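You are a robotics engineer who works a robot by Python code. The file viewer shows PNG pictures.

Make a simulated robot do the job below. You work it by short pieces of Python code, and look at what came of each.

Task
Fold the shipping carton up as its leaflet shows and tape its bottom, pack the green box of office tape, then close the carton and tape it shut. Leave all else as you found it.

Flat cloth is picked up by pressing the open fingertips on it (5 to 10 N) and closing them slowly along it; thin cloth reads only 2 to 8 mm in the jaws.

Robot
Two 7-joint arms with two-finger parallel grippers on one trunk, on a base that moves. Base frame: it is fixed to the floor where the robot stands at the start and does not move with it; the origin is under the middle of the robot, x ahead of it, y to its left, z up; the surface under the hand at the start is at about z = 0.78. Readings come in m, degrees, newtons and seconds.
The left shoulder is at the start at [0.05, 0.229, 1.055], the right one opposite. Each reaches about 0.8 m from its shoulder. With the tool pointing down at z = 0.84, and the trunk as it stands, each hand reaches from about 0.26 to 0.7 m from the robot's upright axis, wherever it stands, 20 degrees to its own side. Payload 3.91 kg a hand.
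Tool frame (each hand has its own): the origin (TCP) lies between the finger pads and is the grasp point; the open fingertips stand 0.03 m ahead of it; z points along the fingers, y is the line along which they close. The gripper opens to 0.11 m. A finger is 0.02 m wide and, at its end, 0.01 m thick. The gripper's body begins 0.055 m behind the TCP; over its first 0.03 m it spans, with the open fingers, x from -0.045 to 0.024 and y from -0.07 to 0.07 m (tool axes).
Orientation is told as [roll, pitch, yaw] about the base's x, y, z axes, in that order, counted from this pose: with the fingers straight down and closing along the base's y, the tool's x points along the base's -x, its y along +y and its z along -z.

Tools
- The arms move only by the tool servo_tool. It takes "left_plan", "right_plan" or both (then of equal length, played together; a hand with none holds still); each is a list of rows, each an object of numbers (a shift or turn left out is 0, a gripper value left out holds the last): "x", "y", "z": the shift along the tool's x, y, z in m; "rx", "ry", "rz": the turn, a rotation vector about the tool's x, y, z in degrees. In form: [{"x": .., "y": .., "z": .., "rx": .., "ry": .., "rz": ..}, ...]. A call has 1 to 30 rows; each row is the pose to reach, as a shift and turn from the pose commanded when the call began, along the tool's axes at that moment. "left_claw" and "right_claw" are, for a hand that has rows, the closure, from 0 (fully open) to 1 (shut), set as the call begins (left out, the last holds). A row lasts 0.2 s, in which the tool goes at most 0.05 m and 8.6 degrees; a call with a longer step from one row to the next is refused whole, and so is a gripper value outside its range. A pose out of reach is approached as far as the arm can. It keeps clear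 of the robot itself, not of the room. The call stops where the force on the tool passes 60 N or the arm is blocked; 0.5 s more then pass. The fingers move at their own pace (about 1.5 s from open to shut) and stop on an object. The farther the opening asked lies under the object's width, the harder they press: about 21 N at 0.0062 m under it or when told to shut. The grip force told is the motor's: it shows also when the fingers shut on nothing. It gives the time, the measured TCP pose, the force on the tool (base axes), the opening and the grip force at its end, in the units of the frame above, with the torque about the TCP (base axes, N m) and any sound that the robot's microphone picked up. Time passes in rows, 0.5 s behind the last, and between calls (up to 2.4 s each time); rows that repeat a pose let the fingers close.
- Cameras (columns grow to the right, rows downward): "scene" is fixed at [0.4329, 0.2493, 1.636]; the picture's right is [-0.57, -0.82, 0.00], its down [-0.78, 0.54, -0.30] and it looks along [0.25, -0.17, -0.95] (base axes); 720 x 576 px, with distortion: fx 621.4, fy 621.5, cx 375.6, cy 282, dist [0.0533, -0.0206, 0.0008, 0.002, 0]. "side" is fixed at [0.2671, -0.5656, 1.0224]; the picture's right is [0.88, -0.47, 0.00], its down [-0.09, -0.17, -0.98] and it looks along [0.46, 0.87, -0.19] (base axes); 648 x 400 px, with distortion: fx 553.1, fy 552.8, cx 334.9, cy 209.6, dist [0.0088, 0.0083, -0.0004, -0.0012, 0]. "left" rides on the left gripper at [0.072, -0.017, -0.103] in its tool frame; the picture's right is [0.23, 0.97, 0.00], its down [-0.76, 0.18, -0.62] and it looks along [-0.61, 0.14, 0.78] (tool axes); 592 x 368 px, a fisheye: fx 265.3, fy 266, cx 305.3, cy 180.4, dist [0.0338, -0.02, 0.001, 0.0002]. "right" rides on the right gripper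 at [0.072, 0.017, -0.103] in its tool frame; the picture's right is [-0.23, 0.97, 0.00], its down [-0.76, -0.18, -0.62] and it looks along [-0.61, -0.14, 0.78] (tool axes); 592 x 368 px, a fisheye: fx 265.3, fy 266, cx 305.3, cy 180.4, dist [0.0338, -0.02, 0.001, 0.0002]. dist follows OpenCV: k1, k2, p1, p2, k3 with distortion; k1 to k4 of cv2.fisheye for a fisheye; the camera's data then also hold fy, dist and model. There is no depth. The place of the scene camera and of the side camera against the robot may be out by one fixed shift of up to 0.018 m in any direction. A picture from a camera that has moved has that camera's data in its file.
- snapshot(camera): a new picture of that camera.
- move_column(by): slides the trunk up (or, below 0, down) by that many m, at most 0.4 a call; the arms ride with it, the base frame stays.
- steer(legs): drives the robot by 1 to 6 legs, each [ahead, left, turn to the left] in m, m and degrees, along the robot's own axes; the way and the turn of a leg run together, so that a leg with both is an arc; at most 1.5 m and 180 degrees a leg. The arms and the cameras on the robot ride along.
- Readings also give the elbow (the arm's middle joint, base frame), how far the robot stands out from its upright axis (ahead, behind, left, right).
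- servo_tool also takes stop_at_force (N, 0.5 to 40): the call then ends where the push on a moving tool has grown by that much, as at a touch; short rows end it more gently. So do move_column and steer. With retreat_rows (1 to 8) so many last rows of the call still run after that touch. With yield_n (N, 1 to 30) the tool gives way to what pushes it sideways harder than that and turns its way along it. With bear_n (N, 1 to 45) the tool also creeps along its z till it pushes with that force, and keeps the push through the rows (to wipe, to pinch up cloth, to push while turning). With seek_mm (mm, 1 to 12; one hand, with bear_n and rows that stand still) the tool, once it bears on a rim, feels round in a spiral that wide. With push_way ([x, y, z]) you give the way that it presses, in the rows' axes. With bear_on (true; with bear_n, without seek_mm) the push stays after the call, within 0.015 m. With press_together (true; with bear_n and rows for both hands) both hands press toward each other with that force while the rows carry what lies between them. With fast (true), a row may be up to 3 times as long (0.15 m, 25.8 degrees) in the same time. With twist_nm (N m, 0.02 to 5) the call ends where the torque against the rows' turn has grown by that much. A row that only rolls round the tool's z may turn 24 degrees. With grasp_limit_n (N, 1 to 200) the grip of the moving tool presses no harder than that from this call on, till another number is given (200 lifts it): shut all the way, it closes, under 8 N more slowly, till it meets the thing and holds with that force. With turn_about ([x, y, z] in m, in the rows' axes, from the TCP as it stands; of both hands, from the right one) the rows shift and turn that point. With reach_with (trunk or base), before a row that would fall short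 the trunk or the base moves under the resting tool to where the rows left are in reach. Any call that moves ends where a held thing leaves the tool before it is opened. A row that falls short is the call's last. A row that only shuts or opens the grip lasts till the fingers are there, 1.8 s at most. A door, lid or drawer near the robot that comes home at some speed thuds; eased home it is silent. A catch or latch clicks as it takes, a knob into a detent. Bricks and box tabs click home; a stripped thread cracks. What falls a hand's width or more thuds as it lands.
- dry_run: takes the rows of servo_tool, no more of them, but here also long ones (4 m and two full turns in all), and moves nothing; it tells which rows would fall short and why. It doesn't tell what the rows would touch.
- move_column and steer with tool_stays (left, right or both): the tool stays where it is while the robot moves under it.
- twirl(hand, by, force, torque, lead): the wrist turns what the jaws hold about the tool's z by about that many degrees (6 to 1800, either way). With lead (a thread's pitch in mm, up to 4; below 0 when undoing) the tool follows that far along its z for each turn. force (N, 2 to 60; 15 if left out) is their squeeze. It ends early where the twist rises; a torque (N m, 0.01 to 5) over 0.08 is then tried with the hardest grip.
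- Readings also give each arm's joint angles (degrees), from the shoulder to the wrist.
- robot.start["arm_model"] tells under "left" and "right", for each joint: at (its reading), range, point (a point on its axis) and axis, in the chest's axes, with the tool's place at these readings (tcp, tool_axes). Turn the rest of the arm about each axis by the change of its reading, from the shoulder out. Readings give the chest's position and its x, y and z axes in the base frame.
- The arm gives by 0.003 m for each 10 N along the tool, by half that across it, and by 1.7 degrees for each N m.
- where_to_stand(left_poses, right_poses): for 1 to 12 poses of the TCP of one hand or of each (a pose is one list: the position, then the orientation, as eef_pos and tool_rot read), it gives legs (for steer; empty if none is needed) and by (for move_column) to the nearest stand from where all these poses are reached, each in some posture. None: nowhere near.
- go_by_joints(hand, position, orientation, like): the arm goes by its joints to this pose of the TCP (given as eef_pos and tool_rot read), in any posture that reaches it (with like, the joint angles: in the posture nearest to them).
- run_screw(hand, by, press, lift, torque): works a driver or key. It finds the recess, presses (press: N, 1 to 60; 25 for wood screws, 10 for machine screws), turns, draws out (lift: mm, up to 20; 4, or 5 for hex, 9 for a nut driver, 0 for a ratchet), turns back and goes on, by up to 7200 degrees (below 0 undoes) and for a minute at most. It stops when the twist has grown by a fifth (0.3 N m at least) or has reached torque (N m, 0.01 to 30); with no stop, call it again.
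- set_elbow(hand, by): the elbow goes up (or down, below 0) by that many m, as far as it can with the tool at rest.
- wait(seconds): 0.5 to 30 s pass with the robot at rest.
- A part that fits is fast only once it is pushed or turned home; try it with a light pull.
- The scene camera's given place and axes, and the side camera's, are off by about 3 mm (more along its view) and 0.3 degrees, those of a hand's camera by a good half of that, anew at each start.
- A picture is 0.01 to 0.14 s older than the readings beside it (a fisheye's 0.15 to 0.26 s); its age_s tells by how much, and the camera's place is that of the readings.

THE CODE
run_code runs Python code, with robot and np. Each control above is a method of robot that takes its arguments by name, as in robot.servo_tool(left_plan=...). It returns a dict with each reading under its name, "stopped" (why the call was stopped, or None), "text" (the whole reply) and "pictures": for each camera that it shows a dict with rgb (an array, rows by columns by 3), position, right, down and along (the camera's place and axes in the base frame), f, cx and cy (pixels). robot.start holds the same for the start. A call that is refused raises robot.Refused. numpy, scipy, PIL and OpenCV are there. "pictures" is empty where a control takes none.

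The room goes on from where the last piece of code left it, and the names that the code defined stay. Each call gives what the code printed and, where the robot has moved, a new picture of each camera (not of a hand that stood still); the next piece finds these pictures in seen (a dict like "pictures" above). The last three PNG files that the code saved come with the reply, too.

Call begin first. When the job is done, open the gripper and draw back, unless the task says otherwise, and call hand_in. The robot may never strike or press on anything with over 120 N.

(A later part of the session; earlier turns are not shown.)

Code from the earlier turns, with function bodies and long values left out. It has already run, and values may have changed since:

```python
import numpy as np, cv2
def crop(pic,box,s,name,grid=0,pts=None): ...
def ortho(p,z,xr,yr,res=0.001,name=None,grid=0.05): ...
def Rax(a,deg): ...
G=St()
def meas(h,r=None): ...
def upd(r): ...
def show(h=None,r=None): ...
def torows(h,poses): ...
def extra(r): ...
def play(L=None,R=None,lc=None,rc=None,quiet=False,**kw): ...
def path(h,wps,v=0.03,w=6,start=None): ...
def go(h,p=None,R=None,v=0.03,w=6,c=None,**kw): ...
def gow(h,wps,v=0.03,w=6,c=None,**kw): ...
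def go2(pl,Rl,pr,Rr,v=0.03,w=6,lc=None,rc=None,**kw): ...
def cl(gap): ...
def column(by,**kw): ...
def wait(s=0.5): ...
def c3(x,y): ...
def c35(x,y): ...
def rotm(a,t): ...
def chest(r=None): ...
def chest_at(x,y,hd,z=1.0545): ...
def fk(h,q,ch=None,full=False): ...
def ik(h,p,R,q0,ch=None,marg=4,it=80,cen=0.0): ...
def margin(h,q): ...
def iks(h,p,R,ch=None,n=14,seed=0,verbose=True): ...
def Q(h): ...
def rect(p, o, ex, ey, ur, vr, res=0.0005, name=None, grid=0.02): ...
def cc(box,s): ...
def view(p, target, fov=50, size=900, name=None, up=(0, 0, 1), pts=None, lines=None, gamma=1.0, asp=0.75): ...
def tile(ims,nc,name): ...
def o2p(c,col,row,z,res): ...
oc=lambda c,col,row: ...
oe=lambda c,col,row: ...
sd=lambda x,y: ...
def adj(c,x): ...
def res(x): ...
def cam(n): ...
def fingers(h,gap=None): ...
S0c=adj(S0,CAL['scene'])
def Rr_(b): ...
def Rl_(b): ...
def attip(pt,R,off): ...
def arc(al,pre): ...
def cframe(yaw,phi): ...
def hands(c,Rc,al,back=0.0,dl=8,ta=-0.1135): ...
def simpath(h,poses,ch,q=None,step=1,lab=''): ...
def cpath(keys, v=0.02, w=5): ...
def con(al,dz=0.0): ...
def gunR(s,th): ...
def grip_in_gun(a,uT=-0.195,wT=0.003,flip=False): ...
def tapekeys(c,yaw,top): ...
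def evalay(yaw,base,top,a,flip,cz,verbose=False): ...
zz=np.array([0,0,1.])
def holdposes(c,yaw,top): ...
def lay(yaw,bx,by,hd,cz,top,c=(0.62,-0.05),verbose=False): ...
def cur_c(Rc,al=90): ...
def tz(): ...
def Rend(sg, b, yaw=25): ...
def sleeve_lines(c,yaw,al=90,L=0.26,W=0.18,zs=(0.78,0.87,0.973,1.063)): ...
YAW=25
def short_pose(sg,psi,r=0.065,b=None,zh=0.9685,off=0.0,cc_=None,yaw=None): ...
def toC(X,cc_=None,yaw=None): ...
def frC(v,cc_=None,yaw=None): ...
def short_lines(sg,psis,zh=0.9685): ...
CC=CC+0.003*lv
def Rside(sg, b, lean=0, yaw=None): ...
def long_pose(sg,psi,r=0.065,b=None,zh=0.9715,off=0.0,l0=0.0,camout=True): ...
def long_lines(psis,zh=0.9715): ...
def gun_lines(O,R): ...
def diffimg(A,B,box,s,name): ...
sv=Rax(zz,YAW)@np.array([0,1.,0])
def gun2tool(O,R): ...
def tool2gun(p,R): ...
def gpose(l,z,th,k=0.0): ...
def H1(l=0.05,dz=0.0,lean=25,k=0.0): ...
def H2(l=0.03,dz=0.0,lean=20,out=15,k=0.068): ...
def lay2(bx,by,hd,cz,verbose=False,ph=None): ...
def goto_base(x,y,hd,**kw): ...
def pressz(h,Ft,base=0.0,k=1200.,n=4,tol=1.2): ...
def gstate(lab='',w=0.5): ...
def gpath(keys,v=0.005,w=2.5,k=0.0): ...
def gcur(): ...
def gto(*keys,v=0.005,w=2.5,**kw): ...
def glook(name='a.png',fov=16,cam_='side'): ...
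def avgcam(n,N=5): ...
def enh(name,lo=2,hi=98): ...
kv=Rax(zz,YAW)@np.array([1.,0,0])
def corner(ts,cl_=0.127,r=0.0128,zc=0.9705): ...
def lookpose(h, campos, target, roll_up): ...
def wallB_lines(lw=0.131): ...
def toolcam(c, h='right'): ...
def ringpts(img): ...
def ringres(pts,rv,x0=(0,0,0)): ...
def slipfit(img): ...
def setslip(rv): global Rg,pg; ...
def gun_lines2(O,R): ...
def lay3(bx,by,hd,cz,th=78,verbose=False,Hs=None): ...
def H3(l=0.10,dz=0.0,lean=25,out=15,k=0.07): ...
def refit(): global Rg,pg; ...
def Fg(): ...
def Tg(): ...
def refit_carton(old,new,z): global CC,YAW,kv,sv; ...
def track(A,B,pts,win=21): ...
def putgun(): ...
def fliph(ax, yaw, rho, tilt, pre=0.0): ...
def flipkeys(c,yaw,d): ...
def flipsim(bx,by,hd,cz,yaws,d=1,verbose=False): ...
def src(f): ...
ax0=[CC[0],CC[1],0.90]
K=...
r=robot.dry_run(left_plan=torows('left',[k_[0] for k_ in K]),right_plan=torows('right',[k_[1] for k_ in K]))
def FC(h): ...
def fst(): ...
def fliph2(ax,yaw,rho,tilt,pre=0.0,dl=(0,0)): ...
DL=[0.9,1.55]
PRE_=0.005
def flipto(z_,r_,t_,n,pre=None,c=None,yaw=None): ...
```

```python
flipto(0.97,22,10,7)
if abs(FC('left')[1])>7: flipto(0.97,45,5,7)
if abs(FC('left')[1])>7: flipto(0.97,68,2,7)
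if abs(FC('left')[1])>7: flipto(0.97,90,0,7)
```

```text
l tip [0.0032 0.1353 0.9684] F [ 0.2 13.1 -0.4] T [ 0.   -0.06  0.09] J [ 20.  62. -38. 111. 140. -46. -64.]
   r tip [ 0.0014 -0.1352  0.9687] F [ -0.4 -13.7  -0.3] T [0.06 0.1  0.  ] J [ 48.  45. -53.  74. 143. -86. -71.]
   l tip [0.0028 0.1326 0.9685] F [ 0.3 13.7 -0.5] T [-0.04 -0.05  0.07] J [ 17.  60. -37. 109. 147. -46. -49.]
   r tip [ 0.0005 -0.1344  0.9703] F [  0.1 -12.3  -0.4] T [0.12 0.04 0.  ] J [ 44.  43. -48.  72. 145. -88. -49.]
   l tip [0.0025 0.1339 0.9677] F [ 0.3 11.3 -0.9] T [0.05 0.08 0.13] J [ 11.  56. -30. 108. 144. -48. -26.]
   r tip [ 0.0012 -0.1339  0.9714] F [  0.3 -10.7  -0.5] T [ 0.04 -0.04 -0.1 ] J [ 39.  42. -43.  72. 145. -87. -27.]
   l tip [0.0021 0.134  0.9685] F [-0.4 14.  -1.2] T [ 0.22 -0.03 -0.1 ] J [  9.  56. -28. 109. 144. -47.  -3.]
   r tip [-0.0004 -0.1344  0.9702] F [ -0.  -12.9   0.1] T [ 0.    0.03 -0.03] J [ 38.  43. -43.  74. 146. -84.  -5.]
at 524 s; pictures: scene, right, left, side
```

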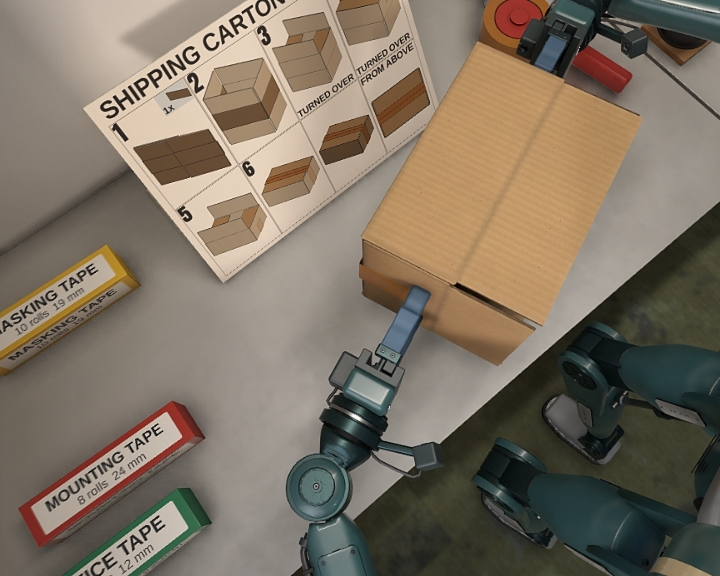

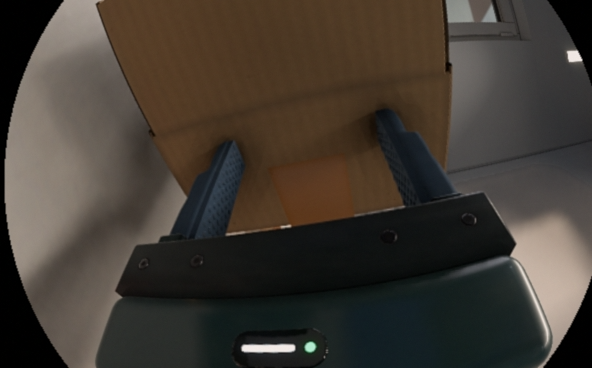

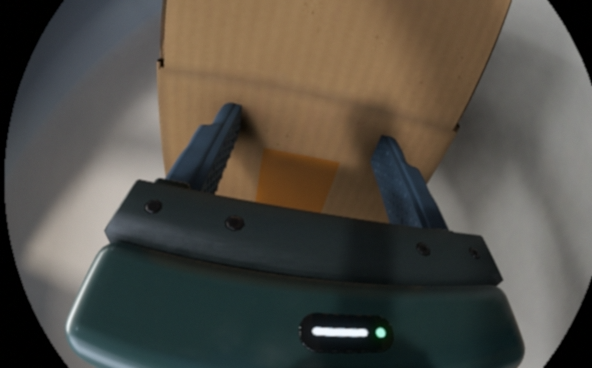

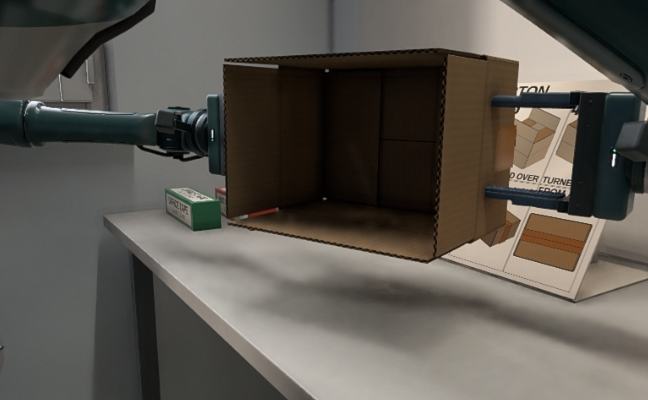

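```python
for k_ in ((0.97,112,-2),(0.97,135,-5),(0.965,158,-10),(0.95,180,-15)):
    if abs(FC('left')[1])>7: flipto(*k_,7)
print(G.last['left_elbow'],G.last['right_elbow'],G.last['chest position'])
```

```text
l tip [0.003  0.1331 0.9673] F [ 0.  11.8 -1.7] T [ 0.23  0.06 -0.17] J [ 10.  58. -30. 110. 145. -44.  18.]
   r tip [ 0.0015 -0.135   0.9693] F [  0.  -12.1  -0.4] T [ 0.08 -0.04  0.08] J [ 36.  44. -43.  77. 146. -80.  18.]
   l tip [0.0014 0.1344 0.9691] F [-0.5 12.  -2.1] T [ 0.3  -0.04 -0.38] J [ 10.  60. -31. 113. 144. -41.  43.]
   r tip [ 0.0013 -0.1349  0.9722] F [  0.5 -11.6   1.3] T [0.1  0.04 0.02] J [ 37.  48. -44.  81. 146. -76.  42.]
   l tip [-0.0006  0.1352  0.9645] F [-1.9 12.7 -0.9] T [ 0.1  -0.09 -0.39] J [ 18.  65. -40. 115. 143. -37.  69.]
   r tip [ 0.0007 -0.1362  0.9641] F [  1.1 -12.9  -0.1] T [0.01 0.08 0.05] J [ 41.  51. -50.  84. 144. -72.  66.]
   l tip [0.0015 0.1361 0.9487] F [-0.6 13.3 -0.2] T [ 0.01 -0.   -0.51] J [ 27.  66. -49. 112. 140. -40.  94.]
   r tip [ 0.0012 -0.1355  0.9509] F [  0.5 -13.2  -0.4] T [-0.03  0.04  0.26] J [ 47.  51. -56.  82. 141. -74.  89.]
[0.1868, 0.3894, 1.0602] [0.5312, -0.5165, 1.0457] [0.2046, -0.1317, 1.1778]
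at 531 s; pictures: scene, right, left, side
```

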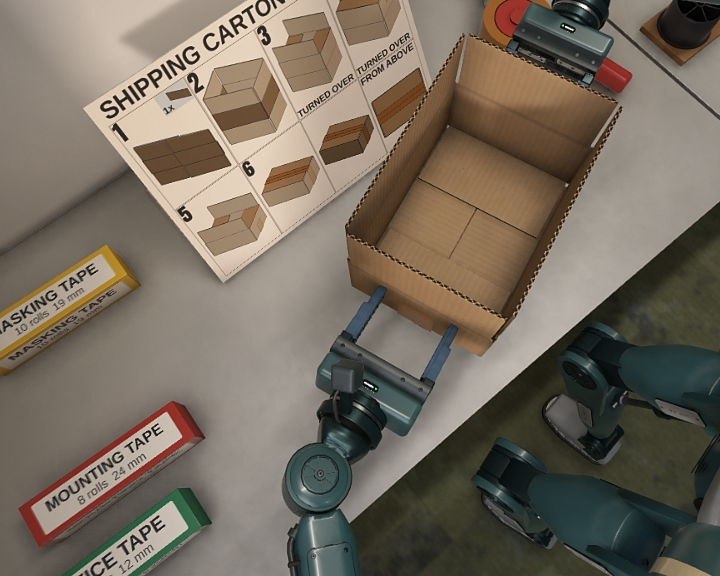

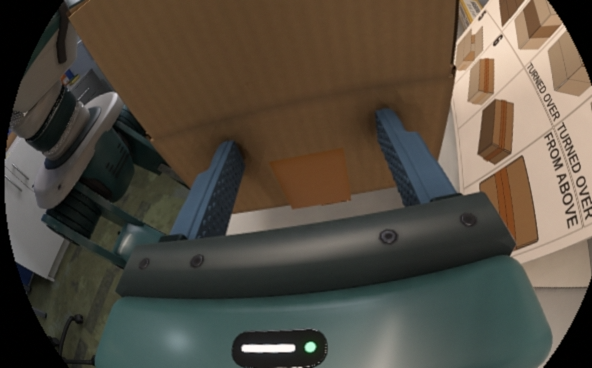

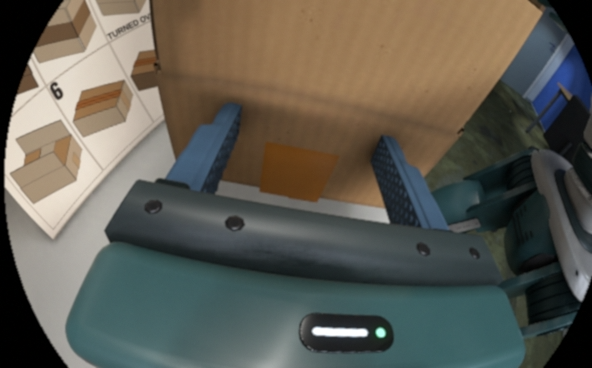

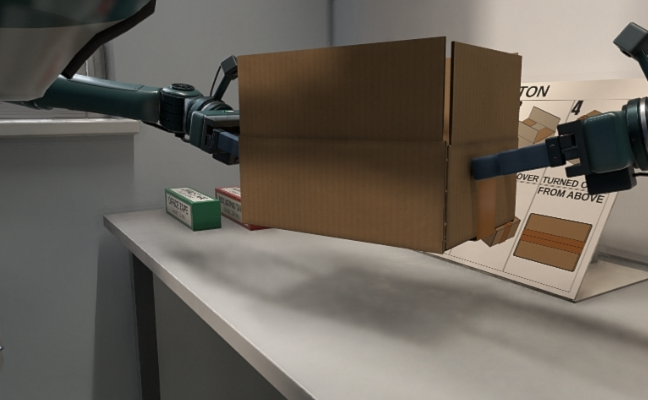

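```python
DL=[1.5,1.3]
flipto(0.90,180,-20,6); flipto(0.865,180,-22,6)
for z_ in (0.861,0.858,0.856,0.854,0.852,0.850,0.848):
    flipto(z_,180,-22,1); wait(0.5); fz=FC('left')[2]+FC('right')[2]; print(z_,fz)
    if fz>1.5: break
```

```text
l tip [0.0015 0.1364 0.8997] F [-1.2 12.6 -0.4] T [-0.   -0.07 -0.33] J [ 28.  64. -53. 108. 134. -40.  94.]
   r tip [ 0.0011 -0.1366  0.8994] F [  1.1 -12.1  -0.1] T [-0.04  0.02 -0.07] J [ 47.  49. -60.  79. 137. -72.  85.]
   l tip [0.0017 0.1365 0.8639] F [-1.   9.8 -1. ] T [ 0.04 -0.05 -0.27] J [ 28.  61. -57. 104. 132. -39.  92.]
   r tip [-0.0004 -0.1373  0.8648] F [ 0.8 -9.8 -0.2] T [ 0.01  0.03 -0.15] J [ 45.  47. -61.  75. 134. -72.  82.]
   l tip [0.0031 0.1362 0.8603] F [-0.9 10.2 -0.6] T [ 0.04  0.   -0.3 ] J [ 27.  61. -57. 104. 132. -39.  91.]
   r tip [ 0.0009 -0.1363  0.8607] F [  1.  -11.1  -0.3] T [-0.01  0.   -0.11] J [ 45.  47. -62.  74. 134. -72.  82.]
0.861 -1.7000000000000002
   l tip [0.0012 0.1378 0.8561] F [-1.9 12.3  0.3] T [-0.01 -0.09 -0.31] J [ 27.  61. -57. 103. 132. -40.  90.]
   r tip [ 0.0002 -0.1364  0.8569] F [  1.2 -11.8  -1.1] T [-0.04 -0.04 -0.12] J [ 44.  46. -62.  74. 134. -72.  81.]
0.858 -1.4
   l tip [0.0017 0.1364 0.8568] F [-1.8 11.2  3.1] T [-0.05 -0.06 -0.3 ] J [ 27.  60. -56. 103. 133. -40.  90.]
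   r tip [ 0.0019 -0.138   0.8554] F [  0.6 -11.7  -0.6] T [-0.04 -0.08 -0.11] J [ 44.  46. -62.  73. 134. -72.  81.]
0.856 2.5999999999999996
at 538 s; pictures: scene, right, left, side
```

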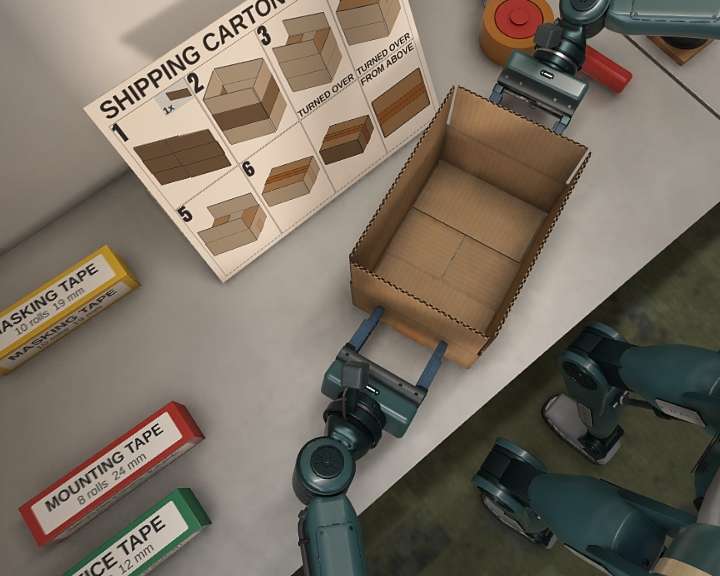

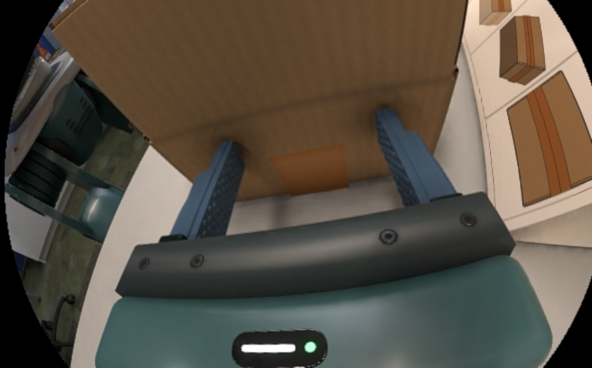

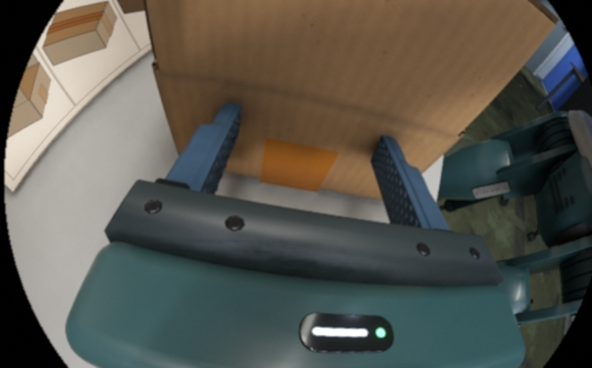

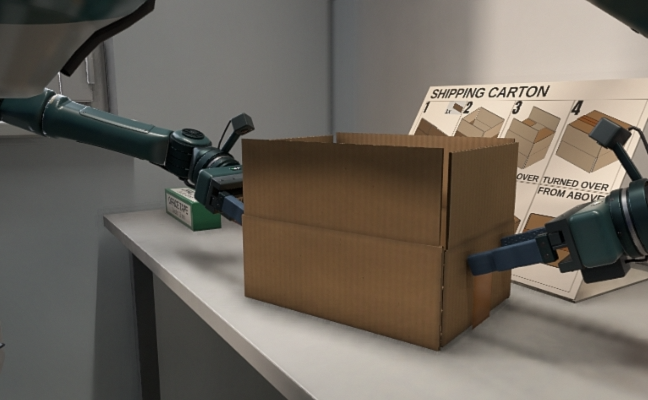

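```python
flipto(0.8555,180,-22,1)
for pre in (0.002,-0.002,-0.006): flipto(0.8555,180,-22,2,pre=pre)
flipto(0.875,180,-22,3,pre=-0.025)
flipto(0.97,180,-22,5,pre=-0.045)
show()
```

```text
l tip [0.0016 0.1363 0.8568] F [-1.7 10.5  2.5] T [-0.05 -0.02 -0.29] J [ 27.  60. -56. 103. 133. -40.  90.]
   r tip [ 0.002  -0.1381  0.8557] F [  0.9 -11.5   1.2] T [ 0.01 -0.03 -0.13] J [ 44.  46. -61.  73. 134. -72.  80.]
   l tip [0.0019 0.1374 0.8549] F [-0.2  6.9  3.3] T [-0.07  0.13 -0.22] J [ 26.  60. -56. 103. 133. -40.  90.]
   r tip [ 0.002  -0.138   0.8558] F [ 1.3 -9.   1.4] T [ 0.04 -0.09 -0.16] J [ 44.  46. -61.  73. 134. -72.  80.]
   l tip [0.0021 0.1384 0.8551] F [ 0.6  0.9 -0.6] T [ 0.    0.   -0.04] J [ 26.  61. -56. 103. 133. -39.  90.]
   r tip [ 0.0006 -0.1371  0.8558] F [ 0.6 -0.9 -0.8] T [ 0.02  0.01 -0.03] J [ 44.  46. -61.  73. 134. -73.  80.]
   l tip [0.0022 0.1417 0.8559] F [-0.3 -0.3 -0.3] T [0.01 0.04 0.03] J [ 26.  61. -56. 103. 134. -40.  89.]
   r tip [-0.0001 -0.1414  0.8558] F [ 0.4  0.5 -0.2] T [-0.01  0.03  0.01] J [ 44.  46. -61.  72. 134. -74.  80.]
   l tip [0.0027 0.1617 0.8754] F [ 0.   0.5 -0.5] T [-0.01  0.04  0.01] J [ 25.  65. -53. 105. 136. -42.  89.]
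   r tip [ 0.001  -0.1602  0.8743] F [-0.5  0.1 -0.4] T [ 0.04 -0.02  0.01] J [ 46.  48. -60.  72. 135. -76.  81.]
   l tip [0.0028 0.1825 0.9703] F [-0.1  0.2  0.7] T [ 0.    0.01 -0.01] J [ 30.  76. -47. 115. 140. -44.  99.]
   r tip [ 0.001  -0.1792  0.9686] F [ 0.4 -0.7 -0.8] T [-0.01  0.03 -0.03] J [ 54.  55. -58.  80. 138. -79.  91.]
L p [0.5256, 0.1627, 0.9815] rpy [0.0, 68.1, 115.6] F [-0.2, 0.1, 0.7] T [0.0, 0.01, -0.01] gap 0.0799 gf 0.1 J [30.0, 76.0, -47.2, 115.1, 139.9, -44.5, 99.3]
R p [0.7113, -0.211, 0.9798] rpy [-0.1, 68.1, -64.4] F [0.7, -0.4, -0.8] T [-0.02, 0.02, -0.03] gap 0.0798 gf 0.3 J [53.6, 54.9, -58.4, 80.5, 138.5, -79.3, 91.2]
at 542 s; pictures: scene, right, left, side
```

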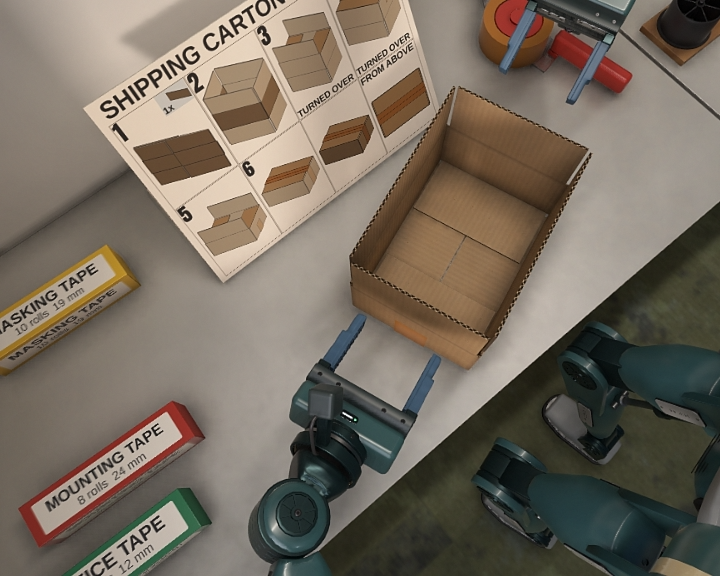

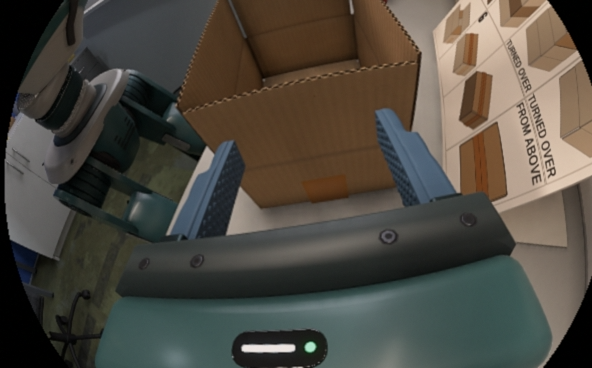

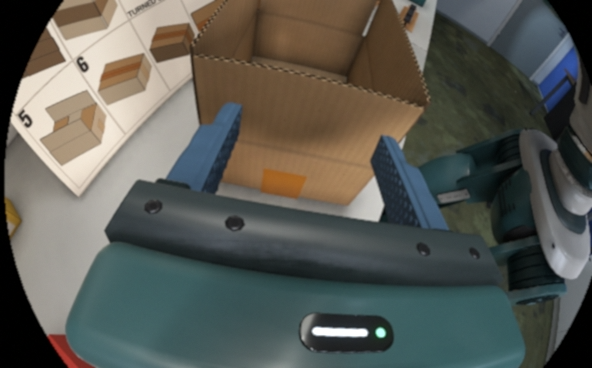

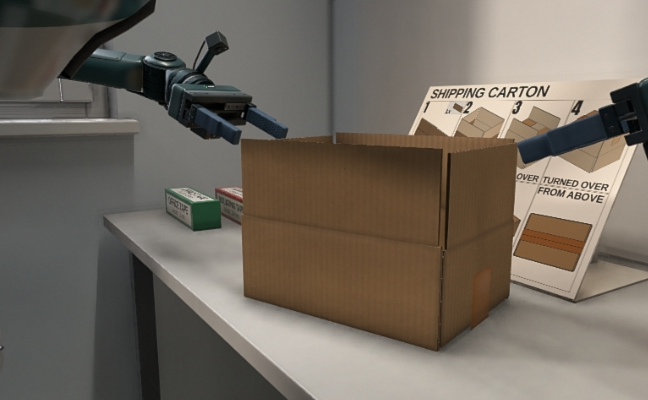

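```python
DL=[0,0]
flipto(1.03,180,-20,4,pre=-0.07)
flipto(1.04,0,25,24,pre=-0.08)
go2(frC([0.03,0.27,1.08]),Rend(1,30,YAW),frC([-0.03,-0.26,1.06]),Rend(-1,35,YAW))
ps=avgcam('scene'); pd=avgcam('side')
L_=sleeve_lines(CC,YAW,L=0.263,W=0.183,zs=(0.78,0.883,0.973))
view(ps,frC([0,0,0.9]),38,1100,'a.png',up=kv,lines=L_)
view(pd,frC([0,0,0.88]),40,1100,'b.png',lines=L_)
```

```text
l tip [-0.0007  0.2072  1.0306] F [ 0.   0.5 -1.1] T [-0.    0.01  0.02] J [ 30.  85. -41. 118. 151. -47.  98.]
   r tip [ 0.003  -0.2043  1.0291] F [-0.  -0.2 -0.1] T [-0.03  0.01  0.05] J [ 58.  56. -55.  78. 141. -87.  95.]
   l tip [0.0016 0.2161 1.0394] F [ 0.   0.  -0.7] T [0.01 0.04 0.01] J [  8.  46.  11. 119. 109. -84. -47.]
   r tip [-0.0014 -0.2176  1.0409] F [-0.9 -0.4  0.4] T [-0.02  0.   -0.02] J [  46.   45.  -22.   79.  119. -102.  -71.]
L p [0.522, 0.2284, 1.08] rpy [0.1, -30.1, -63.1] F [0.8, 0.5, -0.1] T [0.01, 0.01, -0.01] gap 0.0799 gf 0.0 J [43.4, 57.5, -16.6, 114.5, 98.4, -102.6, -32.5]
R p [0.7086, -0.2725, 1.0601] rpy [-0.2, -35.0, 116.8] F [0.0, -0.1, -0.2] T [-0.01, -0.01, -0.01] gap 0.0798 gf 0.0 J [56.5, 55.2, -35.3, 93.9, 106.3, -103.4, -63.7]
at 552 s; pictures: scene, right, left, side, a.png, b.png
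```

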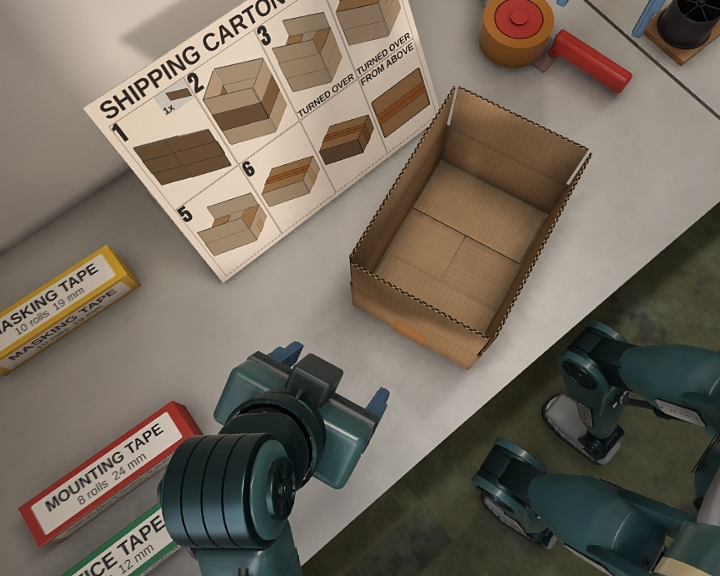

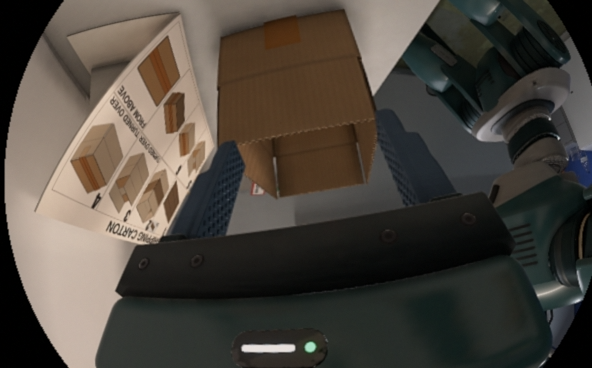

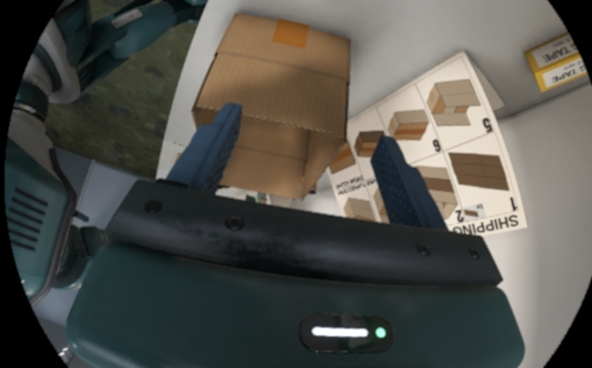

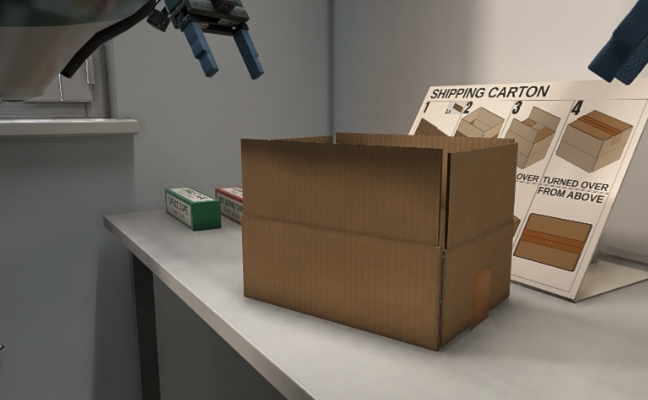

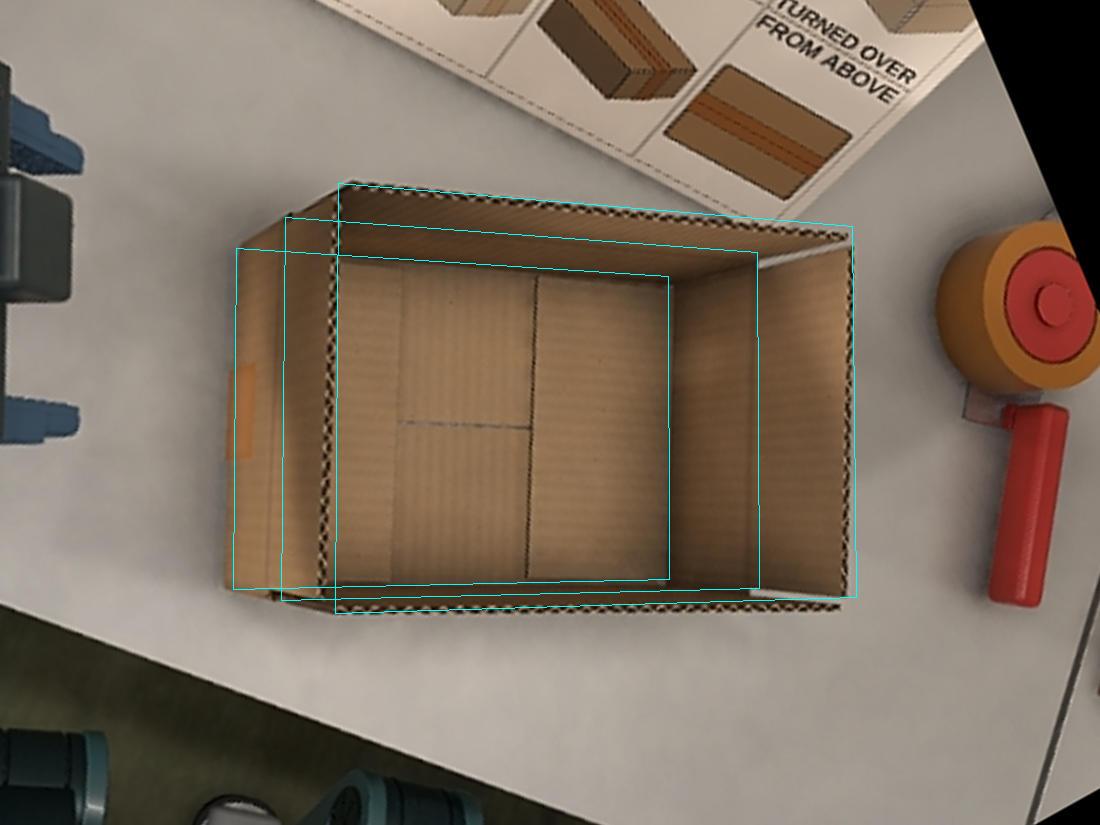

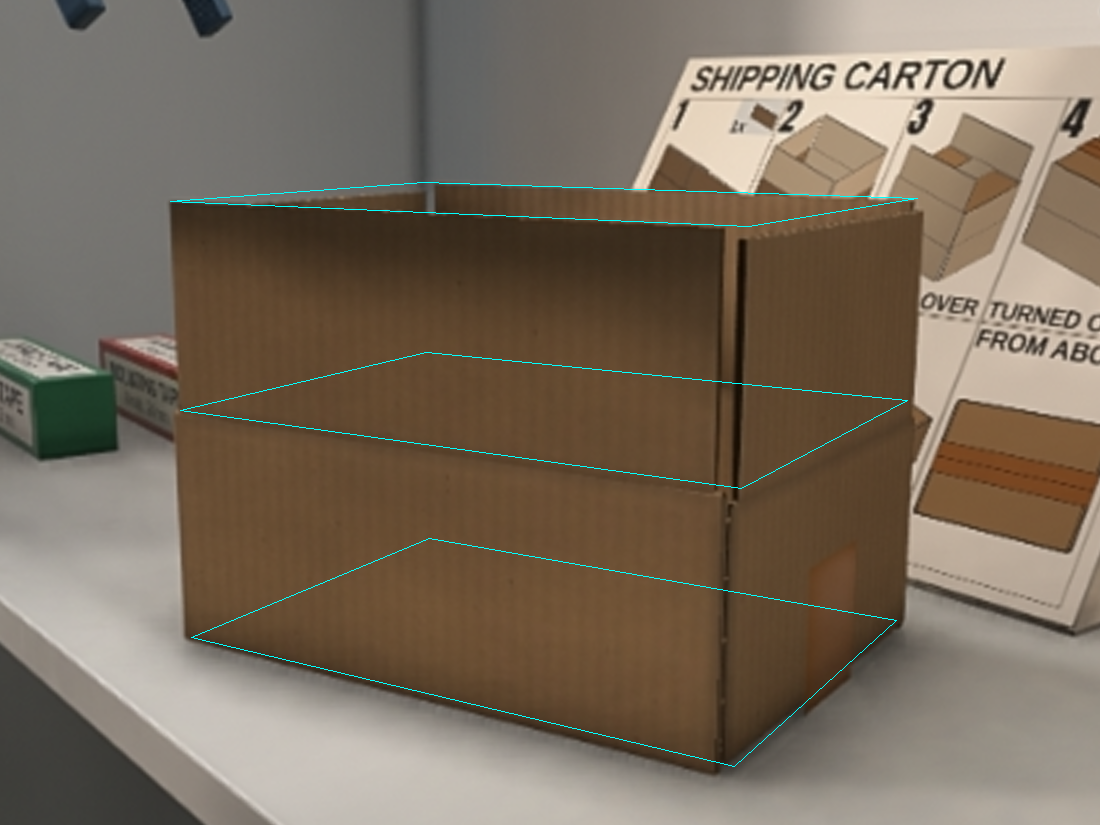

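```python
CC=CC+0.002*sv
ortho(S0c,0.834,(0.46,0.72),(0.36,0.66),res=0.0004,name='a.png',grid=0.02)
def evalp(h,poses,st,q0):
    ch=chest_at(*st); q=np.array(q0,float); m=99; els=[]; qs=[]
    for p_,R_ in poses:
        q,e,a_=ik(h,np.array(p_),R_,q,ch,cen=10,it=30,marg=0); m=min(m,margin(h,q)-1000*e-a_); els.append(fk(h,q,ch,True)[2][3]); qs.append(q.round(0))
    return m,np.array(els),qs
pick=[([0.535,0.52,z_],Rend(1,b_,3)) for z_,b_ in ((0.95,12),(0.815,6))]
place=[(frC([0,0,z_]),Rend(1,b_,YAW)) for z_,b_ in ((1.03,15),(0.93,6),(0.82,6))]
res=[]
for bx in(0.10,0.16,0.2):
  for by in(0.0,0.1,0.2):
    for hd in(-10,5,20):
        m,e_,qs=evalp('left',pick,(bx,by,hd,1.25),[70,50,-70,90,110,-80,-30]); res.append((round(m),bx,by,hd,e_[:,1].max().round(2),qs[-1].tolist()))
for r_ in sorted(res,reverse=True)[:14]: print(r_)
res=[]
for bx in(0.12,0.2):
  for by in(-0.15,-0.05,0.05):
    for hd in(-20,-5,10):
        m,e_,qs=evalp('left',place,(bx,by,hd,1.25),[70,50,-70,90,110,-80,-30]); res.append((round(m),bx,by,hd,e_[:,1].max().round(2),qs[0].tolist(),qs[-1].tolist()))
for r_ in sorted(res,reverse=True)[:10]: print(r_)
```

```text
(47, 0.1, 0.1, -10, np.float64(0.62), [41.0, 77.0, -78.0, 84.0, 89.0, -51.0, -72.0])
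(46, 0.1, 0.0, -10, np.float64(0.52), [39.0, 77.0, -76.0, 66.0, 104.0, -53.0, -96.0])
(45, 0.16, 0.0, -10, np.float64(0.53), [38.0, 87.0, -85.0, 79.0, 107.0, -43.0, -94.0])
(43, 0.2, 0.0, 5, np.float64(0.54), [42.0, 72.0, -75.0, 79.0, 89.0, -57.0, -89.0])
(42, 0.16, 0.1, 5, np.float64(0.63), [47.0, 64.0, -77.0, 87.0, 78.0, -60.0, -70.0])
(39, 0.2, 0.0, -10, np.float64(0.52), [39.0, 92.0, -92.0, 86.0, 107.0, -37.0, -94.0])
(39, 0.16, 0.0, 5, np.float64(0.54), [46.0, 66.0, -74.0, 70.0, 88.0, -61.0, -91.0])
(39, 0.1, 0.2, 5, np.float64(0.7), [53.0, 49.0, -81.0, 82.0, 73.0, -65.0, -58.0])
(38, 0.1, 0.1, 5, np.float64(0.62), [52.0, 54.0, -77.0, 72.0, 81.0, -64.0, -76.0])
(37, 0.2, 0.2, 20, np.float64(0.71), [54.0, 42.0, -86.0, 92.0, 67.0, -68.0, -55.0])
(37, 0.2, 0.1, 5, np.float64(0.64), [43.0, 70.0, -78.0, 95.0, 77.0, -57.0, -67.0])
(37, 0.16, 0.2, 20, np.float64(0.7), [57.0, 36.0, -86.0, 82.0, 70.0, -68.0, -59.0])
(36, 0.2, 0.1, 20, np.float64(0.63), [54.0, 48.0, -81.0, 82.0, 74.0, -67.0, -73.0])
(36, 0.16, 0.1, -10, np.float64(0.63), [37.0, 85.0, -82.0, 96.0, 86.0, -44.0, -67.0])
(38, 0.12, -0.05, -5, np.float64(0.29), [80.0, 31.0, -84.0, 97.0, 80.0, -77.0, 7.0], [60.0, 19.0, -89.0, 73.0, 66.0, -67.0, -2.0])
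(38, 0.12, -0.15, -5, np.float64(0.27), [78.0, 47.0, -81.0, 103.0, 83.0, -77.0, -3.0], [58.0, 35.0, -86.0, 81.0, 67.0, -66.0, -9.0])
(37, 0.12, 0.05, -20, np.float64(0.32), [80.0, 36.0, -84.0, 101.0, 77.0, -78.0, 22.0], [60.0, 24.0, -89.0, 76.0, 64.0, -67.0, 13.0])
(36, 0.2, -0.15, 10, np.float64(0.28), [80.0, 33.0, -85.0, 108.0, 81.0, -77.0, 1.0], [59.0, 22.0, -92.0, 86.0, 62.0, -69.0, -6.0])
(35, 0.12, -0.15, 10, np.float64(0.24), [81.0, 24.0, -83.0, 87.0, 84.0, -78.0, -12.0], [61.0, 12.0, -88.0, 62.0, 69.0, -68.0, -21.0])
(32, 0.12, -0.05, -20, np.float64(0.31), [77.0, 54.0, -81.0, 112.0, 79.0, -77.0, 14.0], [56.0, 41.0, -86.0, 89.0, 63.0, -65.0, 9.0])
(31, 0.2, 0.05, -5, np.float64(0.32), [82.0, 17.0, -88.0, 102.0, 76.0, -78.0, 27.0], [60.0, 8.0, -95.0, 77.0, 60.0, -70.0, 17.0])
(30, 0.2, -0.05, 10, np.float64(0.3), [82.0, 16.0, -87.0, 101.0, 79.0, -77.0, 11.0], [60.0, 7.0, -95.0, 77.0, 62.0, -70.0, 2.0])
(29, 0.2, -0.05, -5, np.float64(0.32), [80.0, 36.0, -85.0, 115.0, 77.0, -78.0, 21.0], [58.0, 26.0, -93.0, 92.0, 58.0, -69.0, 14.0])
(28, 0.2, 0.05, -20, np.float64(0.32), [80.0, 36.0, -86.0, 116.0, 73.0, -80.0, 37.0], [58.0, 27.0, -93.0, 93.0, 57.0, -69.0, 29.0])
at 552 s; pictures: a.png
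```

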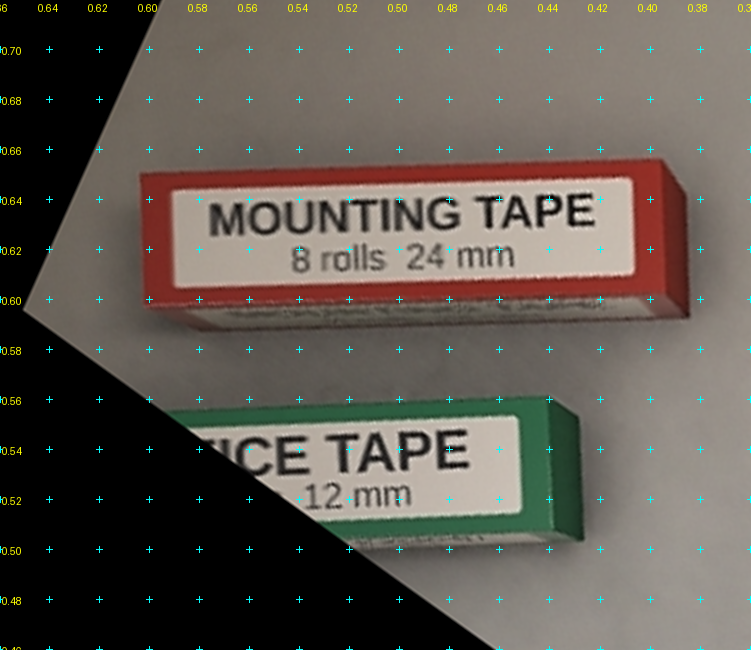

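```python
for h in('left','right'):
    r=upd(robot.set_elbow(hand=h,by=0.10)); extra(r); print(h,Q(h),G.last[h+'_elbow'])
column(0.07); goto_base(0.16,0.0,-5); show(); print(G.last['left_elbow'],G.last['right_elbow'])
tgt=([0.535,0.43,0.98],Rend(1,20,2))
simpath('left',path('left',[tgt]),chest(),step=3)
```

```text
left [ 76.5  74.8 -62.2 114.7 111.7 -81.2 -38.3] [0.2048, 0.4117, 1.1668]
right [ 88.9  65.3 -83.6  93.9 123.3 -84.8 -72.5] [0.5298, -0.5646, 1.1866]
None [0.2032, -0.1318, 1.2525]
None [0.187, 0.0008, -5.3] [0.1857, -0.0, 1.2516]
L p [0.612, 0.2233, 1.1481] rpy [0.1, -30.1, -84.2] F [0.1, -0.1, 1.0] T [0.05, 0.01, 0.0] gap 0.0799 gf 0.1 J [75.6, 74.9, -61.8, 114.9, 111.4, -80.8, -38.4]
R p [0.606, -0.311, 1.127] rpy [0.2, -35.1, 95.6] F [-0.1, -0.3, -1.4] T [0.01, 0.03, -0.03] gap 0.0798 gf 0.0 J [89.1, 65.3, -83.3, 93.9, 123.4, -85.1, -72.2]
[0.3807, 0.5097, 1.2384] [0.3361, -0.5169, 1.2521]
 l 0 [0.604 0.244 1.131] [ 73.  79. -62. 116. 112. -80. -43.] m28  [0.36 0.52 1.24]
 l 3 [0.581 0.306 1.081] [ 64.  90. -64. 116. 111. -75. -57.] m28  [0.31 0.53 1.25]
 l 6 [0.558 0.368 1.03 ] [ 55.  97. -67. 113. 112. -69. -71.] m31  [0.27 0.53 1.27]
 l 9 [0.535 0.43  0.98 ] [ 49. 101. -73. 106. 112. -63. -86.] m38  [0.26 0.53 1.28]
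at 559 s; pictures: scene, right, left, side
```

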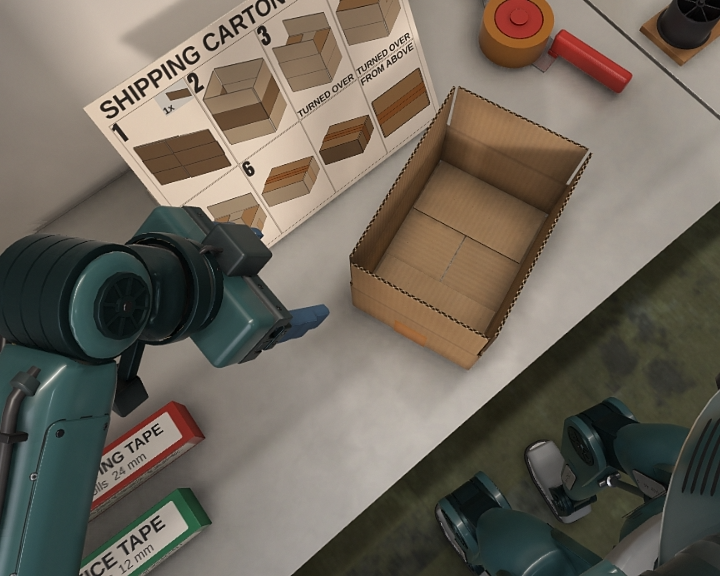

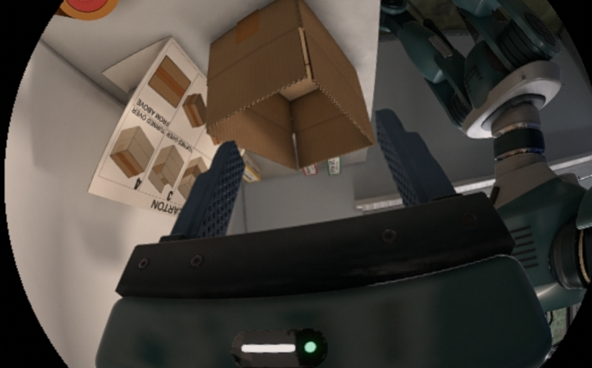

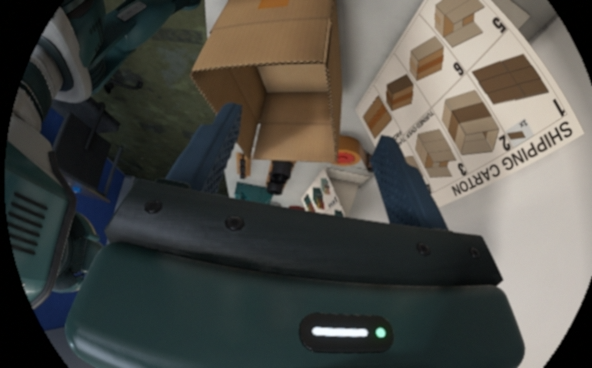

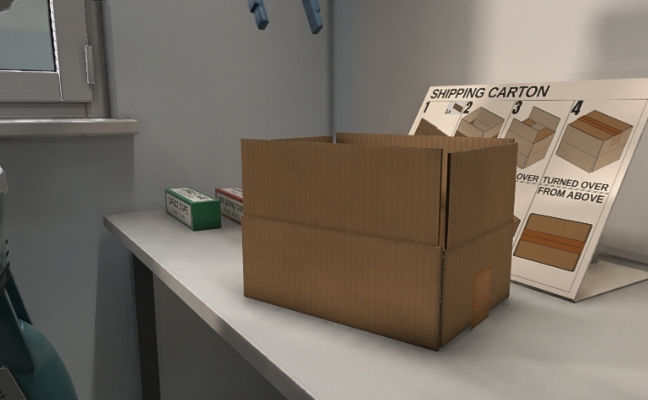

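```python
gow('left',[([0.54,0.45,1.03],Rend(1,5,2)),([0.535,0.53,1.0],Rend(1,-15,2))],c=cl(0.11))
print(G.last['left_elbow'])
pl=avgcam('left',3); ortho(pl,0.834,(0.44,0.70),(0.36,0.70),res=0.0004,name='a.png',grid=0.02)
pd=avgcam('side'); crop(pd,(140,165,260,250),9,'b.png',grid=10)
```

```text
L p [0.5355, 0.5281, 1.0008] rpy [0.1, 15.0, -88.2] F [0.2, 0.8, 0.3] T [0.0, 0.02, 0.01] gap 0.1099 gf 0.1 J [57.0, 101.1, -74.6, 109.8, 75.2, -76.7, -69.1]
[0.2553, 0.534, 1.2799]
at 562 s; pictures: scene, left, side, a.png, b.png
```

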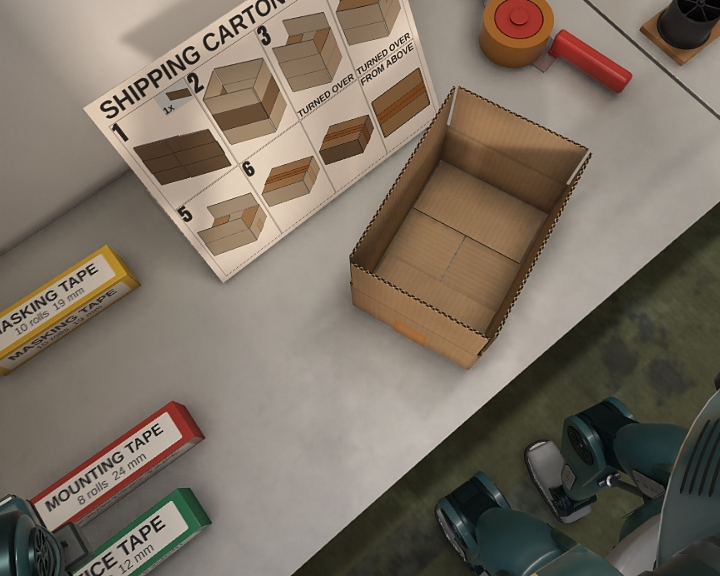

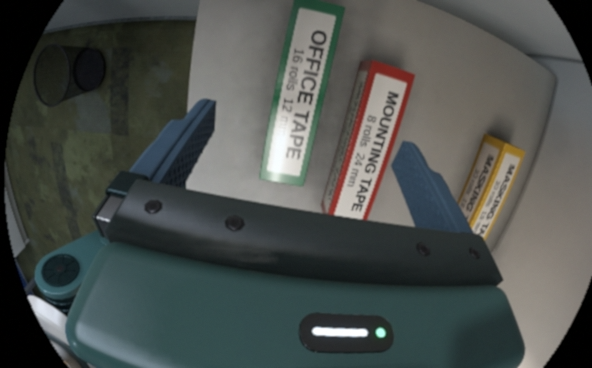

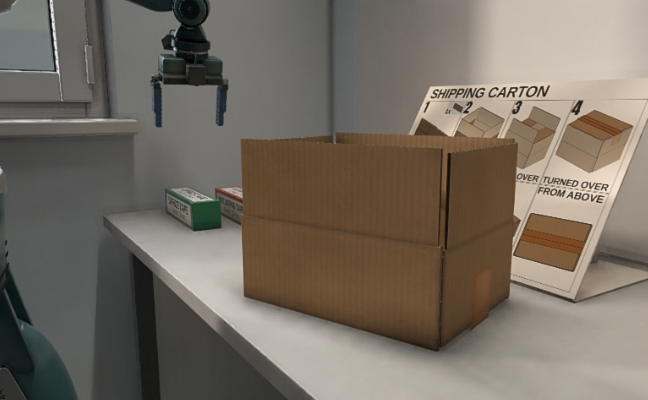

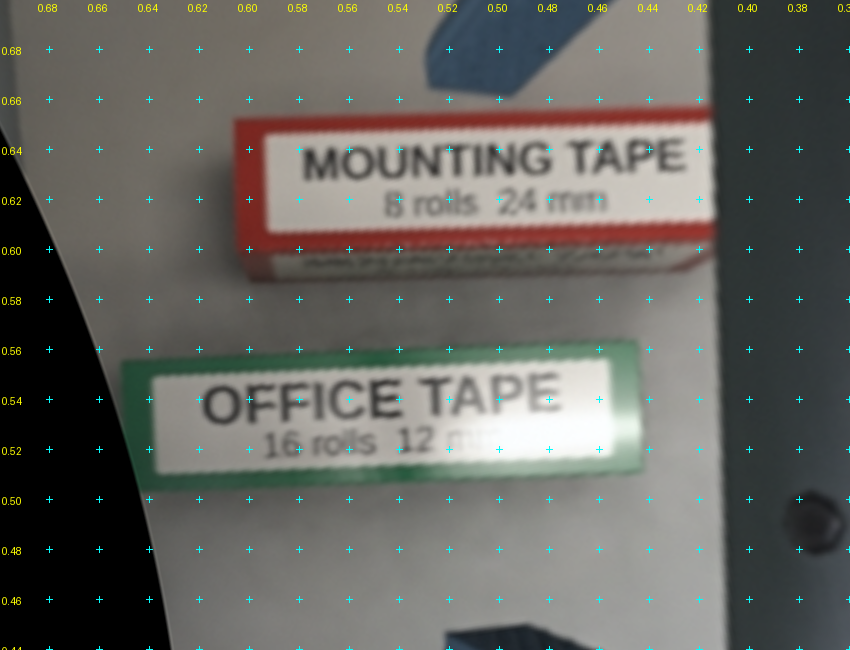

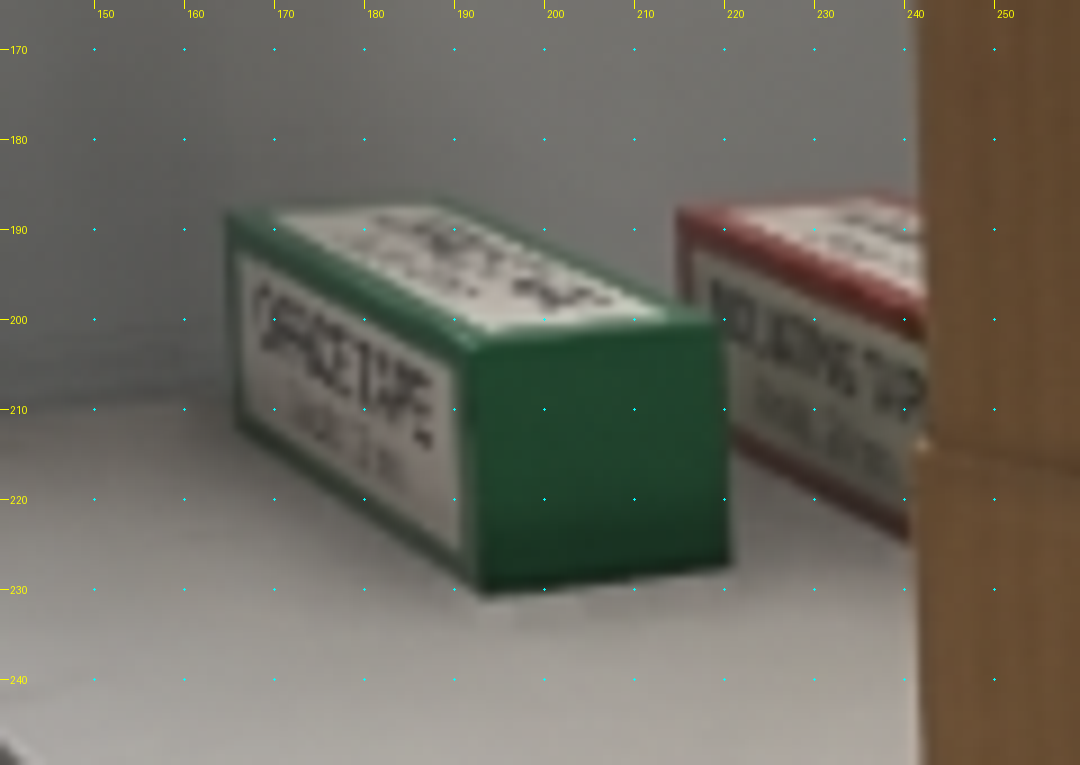

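```python
GB=np.array([0.533,0.546,0.822]); RB=Rend(1,0,2.3)
go('left',GB+[0,0,0.075],RB,c=cl(0.076)); wait(0.5)
pl=cam('left'); pd=cam('side')
Rb=Rax(zz,2.3); cs=[np.array([0.533,0.546,0.833])+Rb@np.array([a_*0.0265,b_*0.104,0]) for a_,b_ in((1,1),(1,-1),(-1,-1),(-1,1))]
view(pl,GB,80,900,'a.png',up=(0,1,0),lines=[(cs[i],cs[(i+1)%4]) for i in range(4)])
print(G.last['left_elbow'])
```

```text
L p [0.5326, 0.546, 0.8987] rpy [0.1, -0.2, -87.6] F [-0.4, 0.2, -0.6] T [0.04, -0.01, 0.0] gap 0.0761 gf 0.2 J [50.4, 95.0, -84.7, 92.0, 92.7, -55.6, -85.9]
[0.2871, 0.5345, 1.2553]
at 564 s; pictures: scene, left, side, a.png
```

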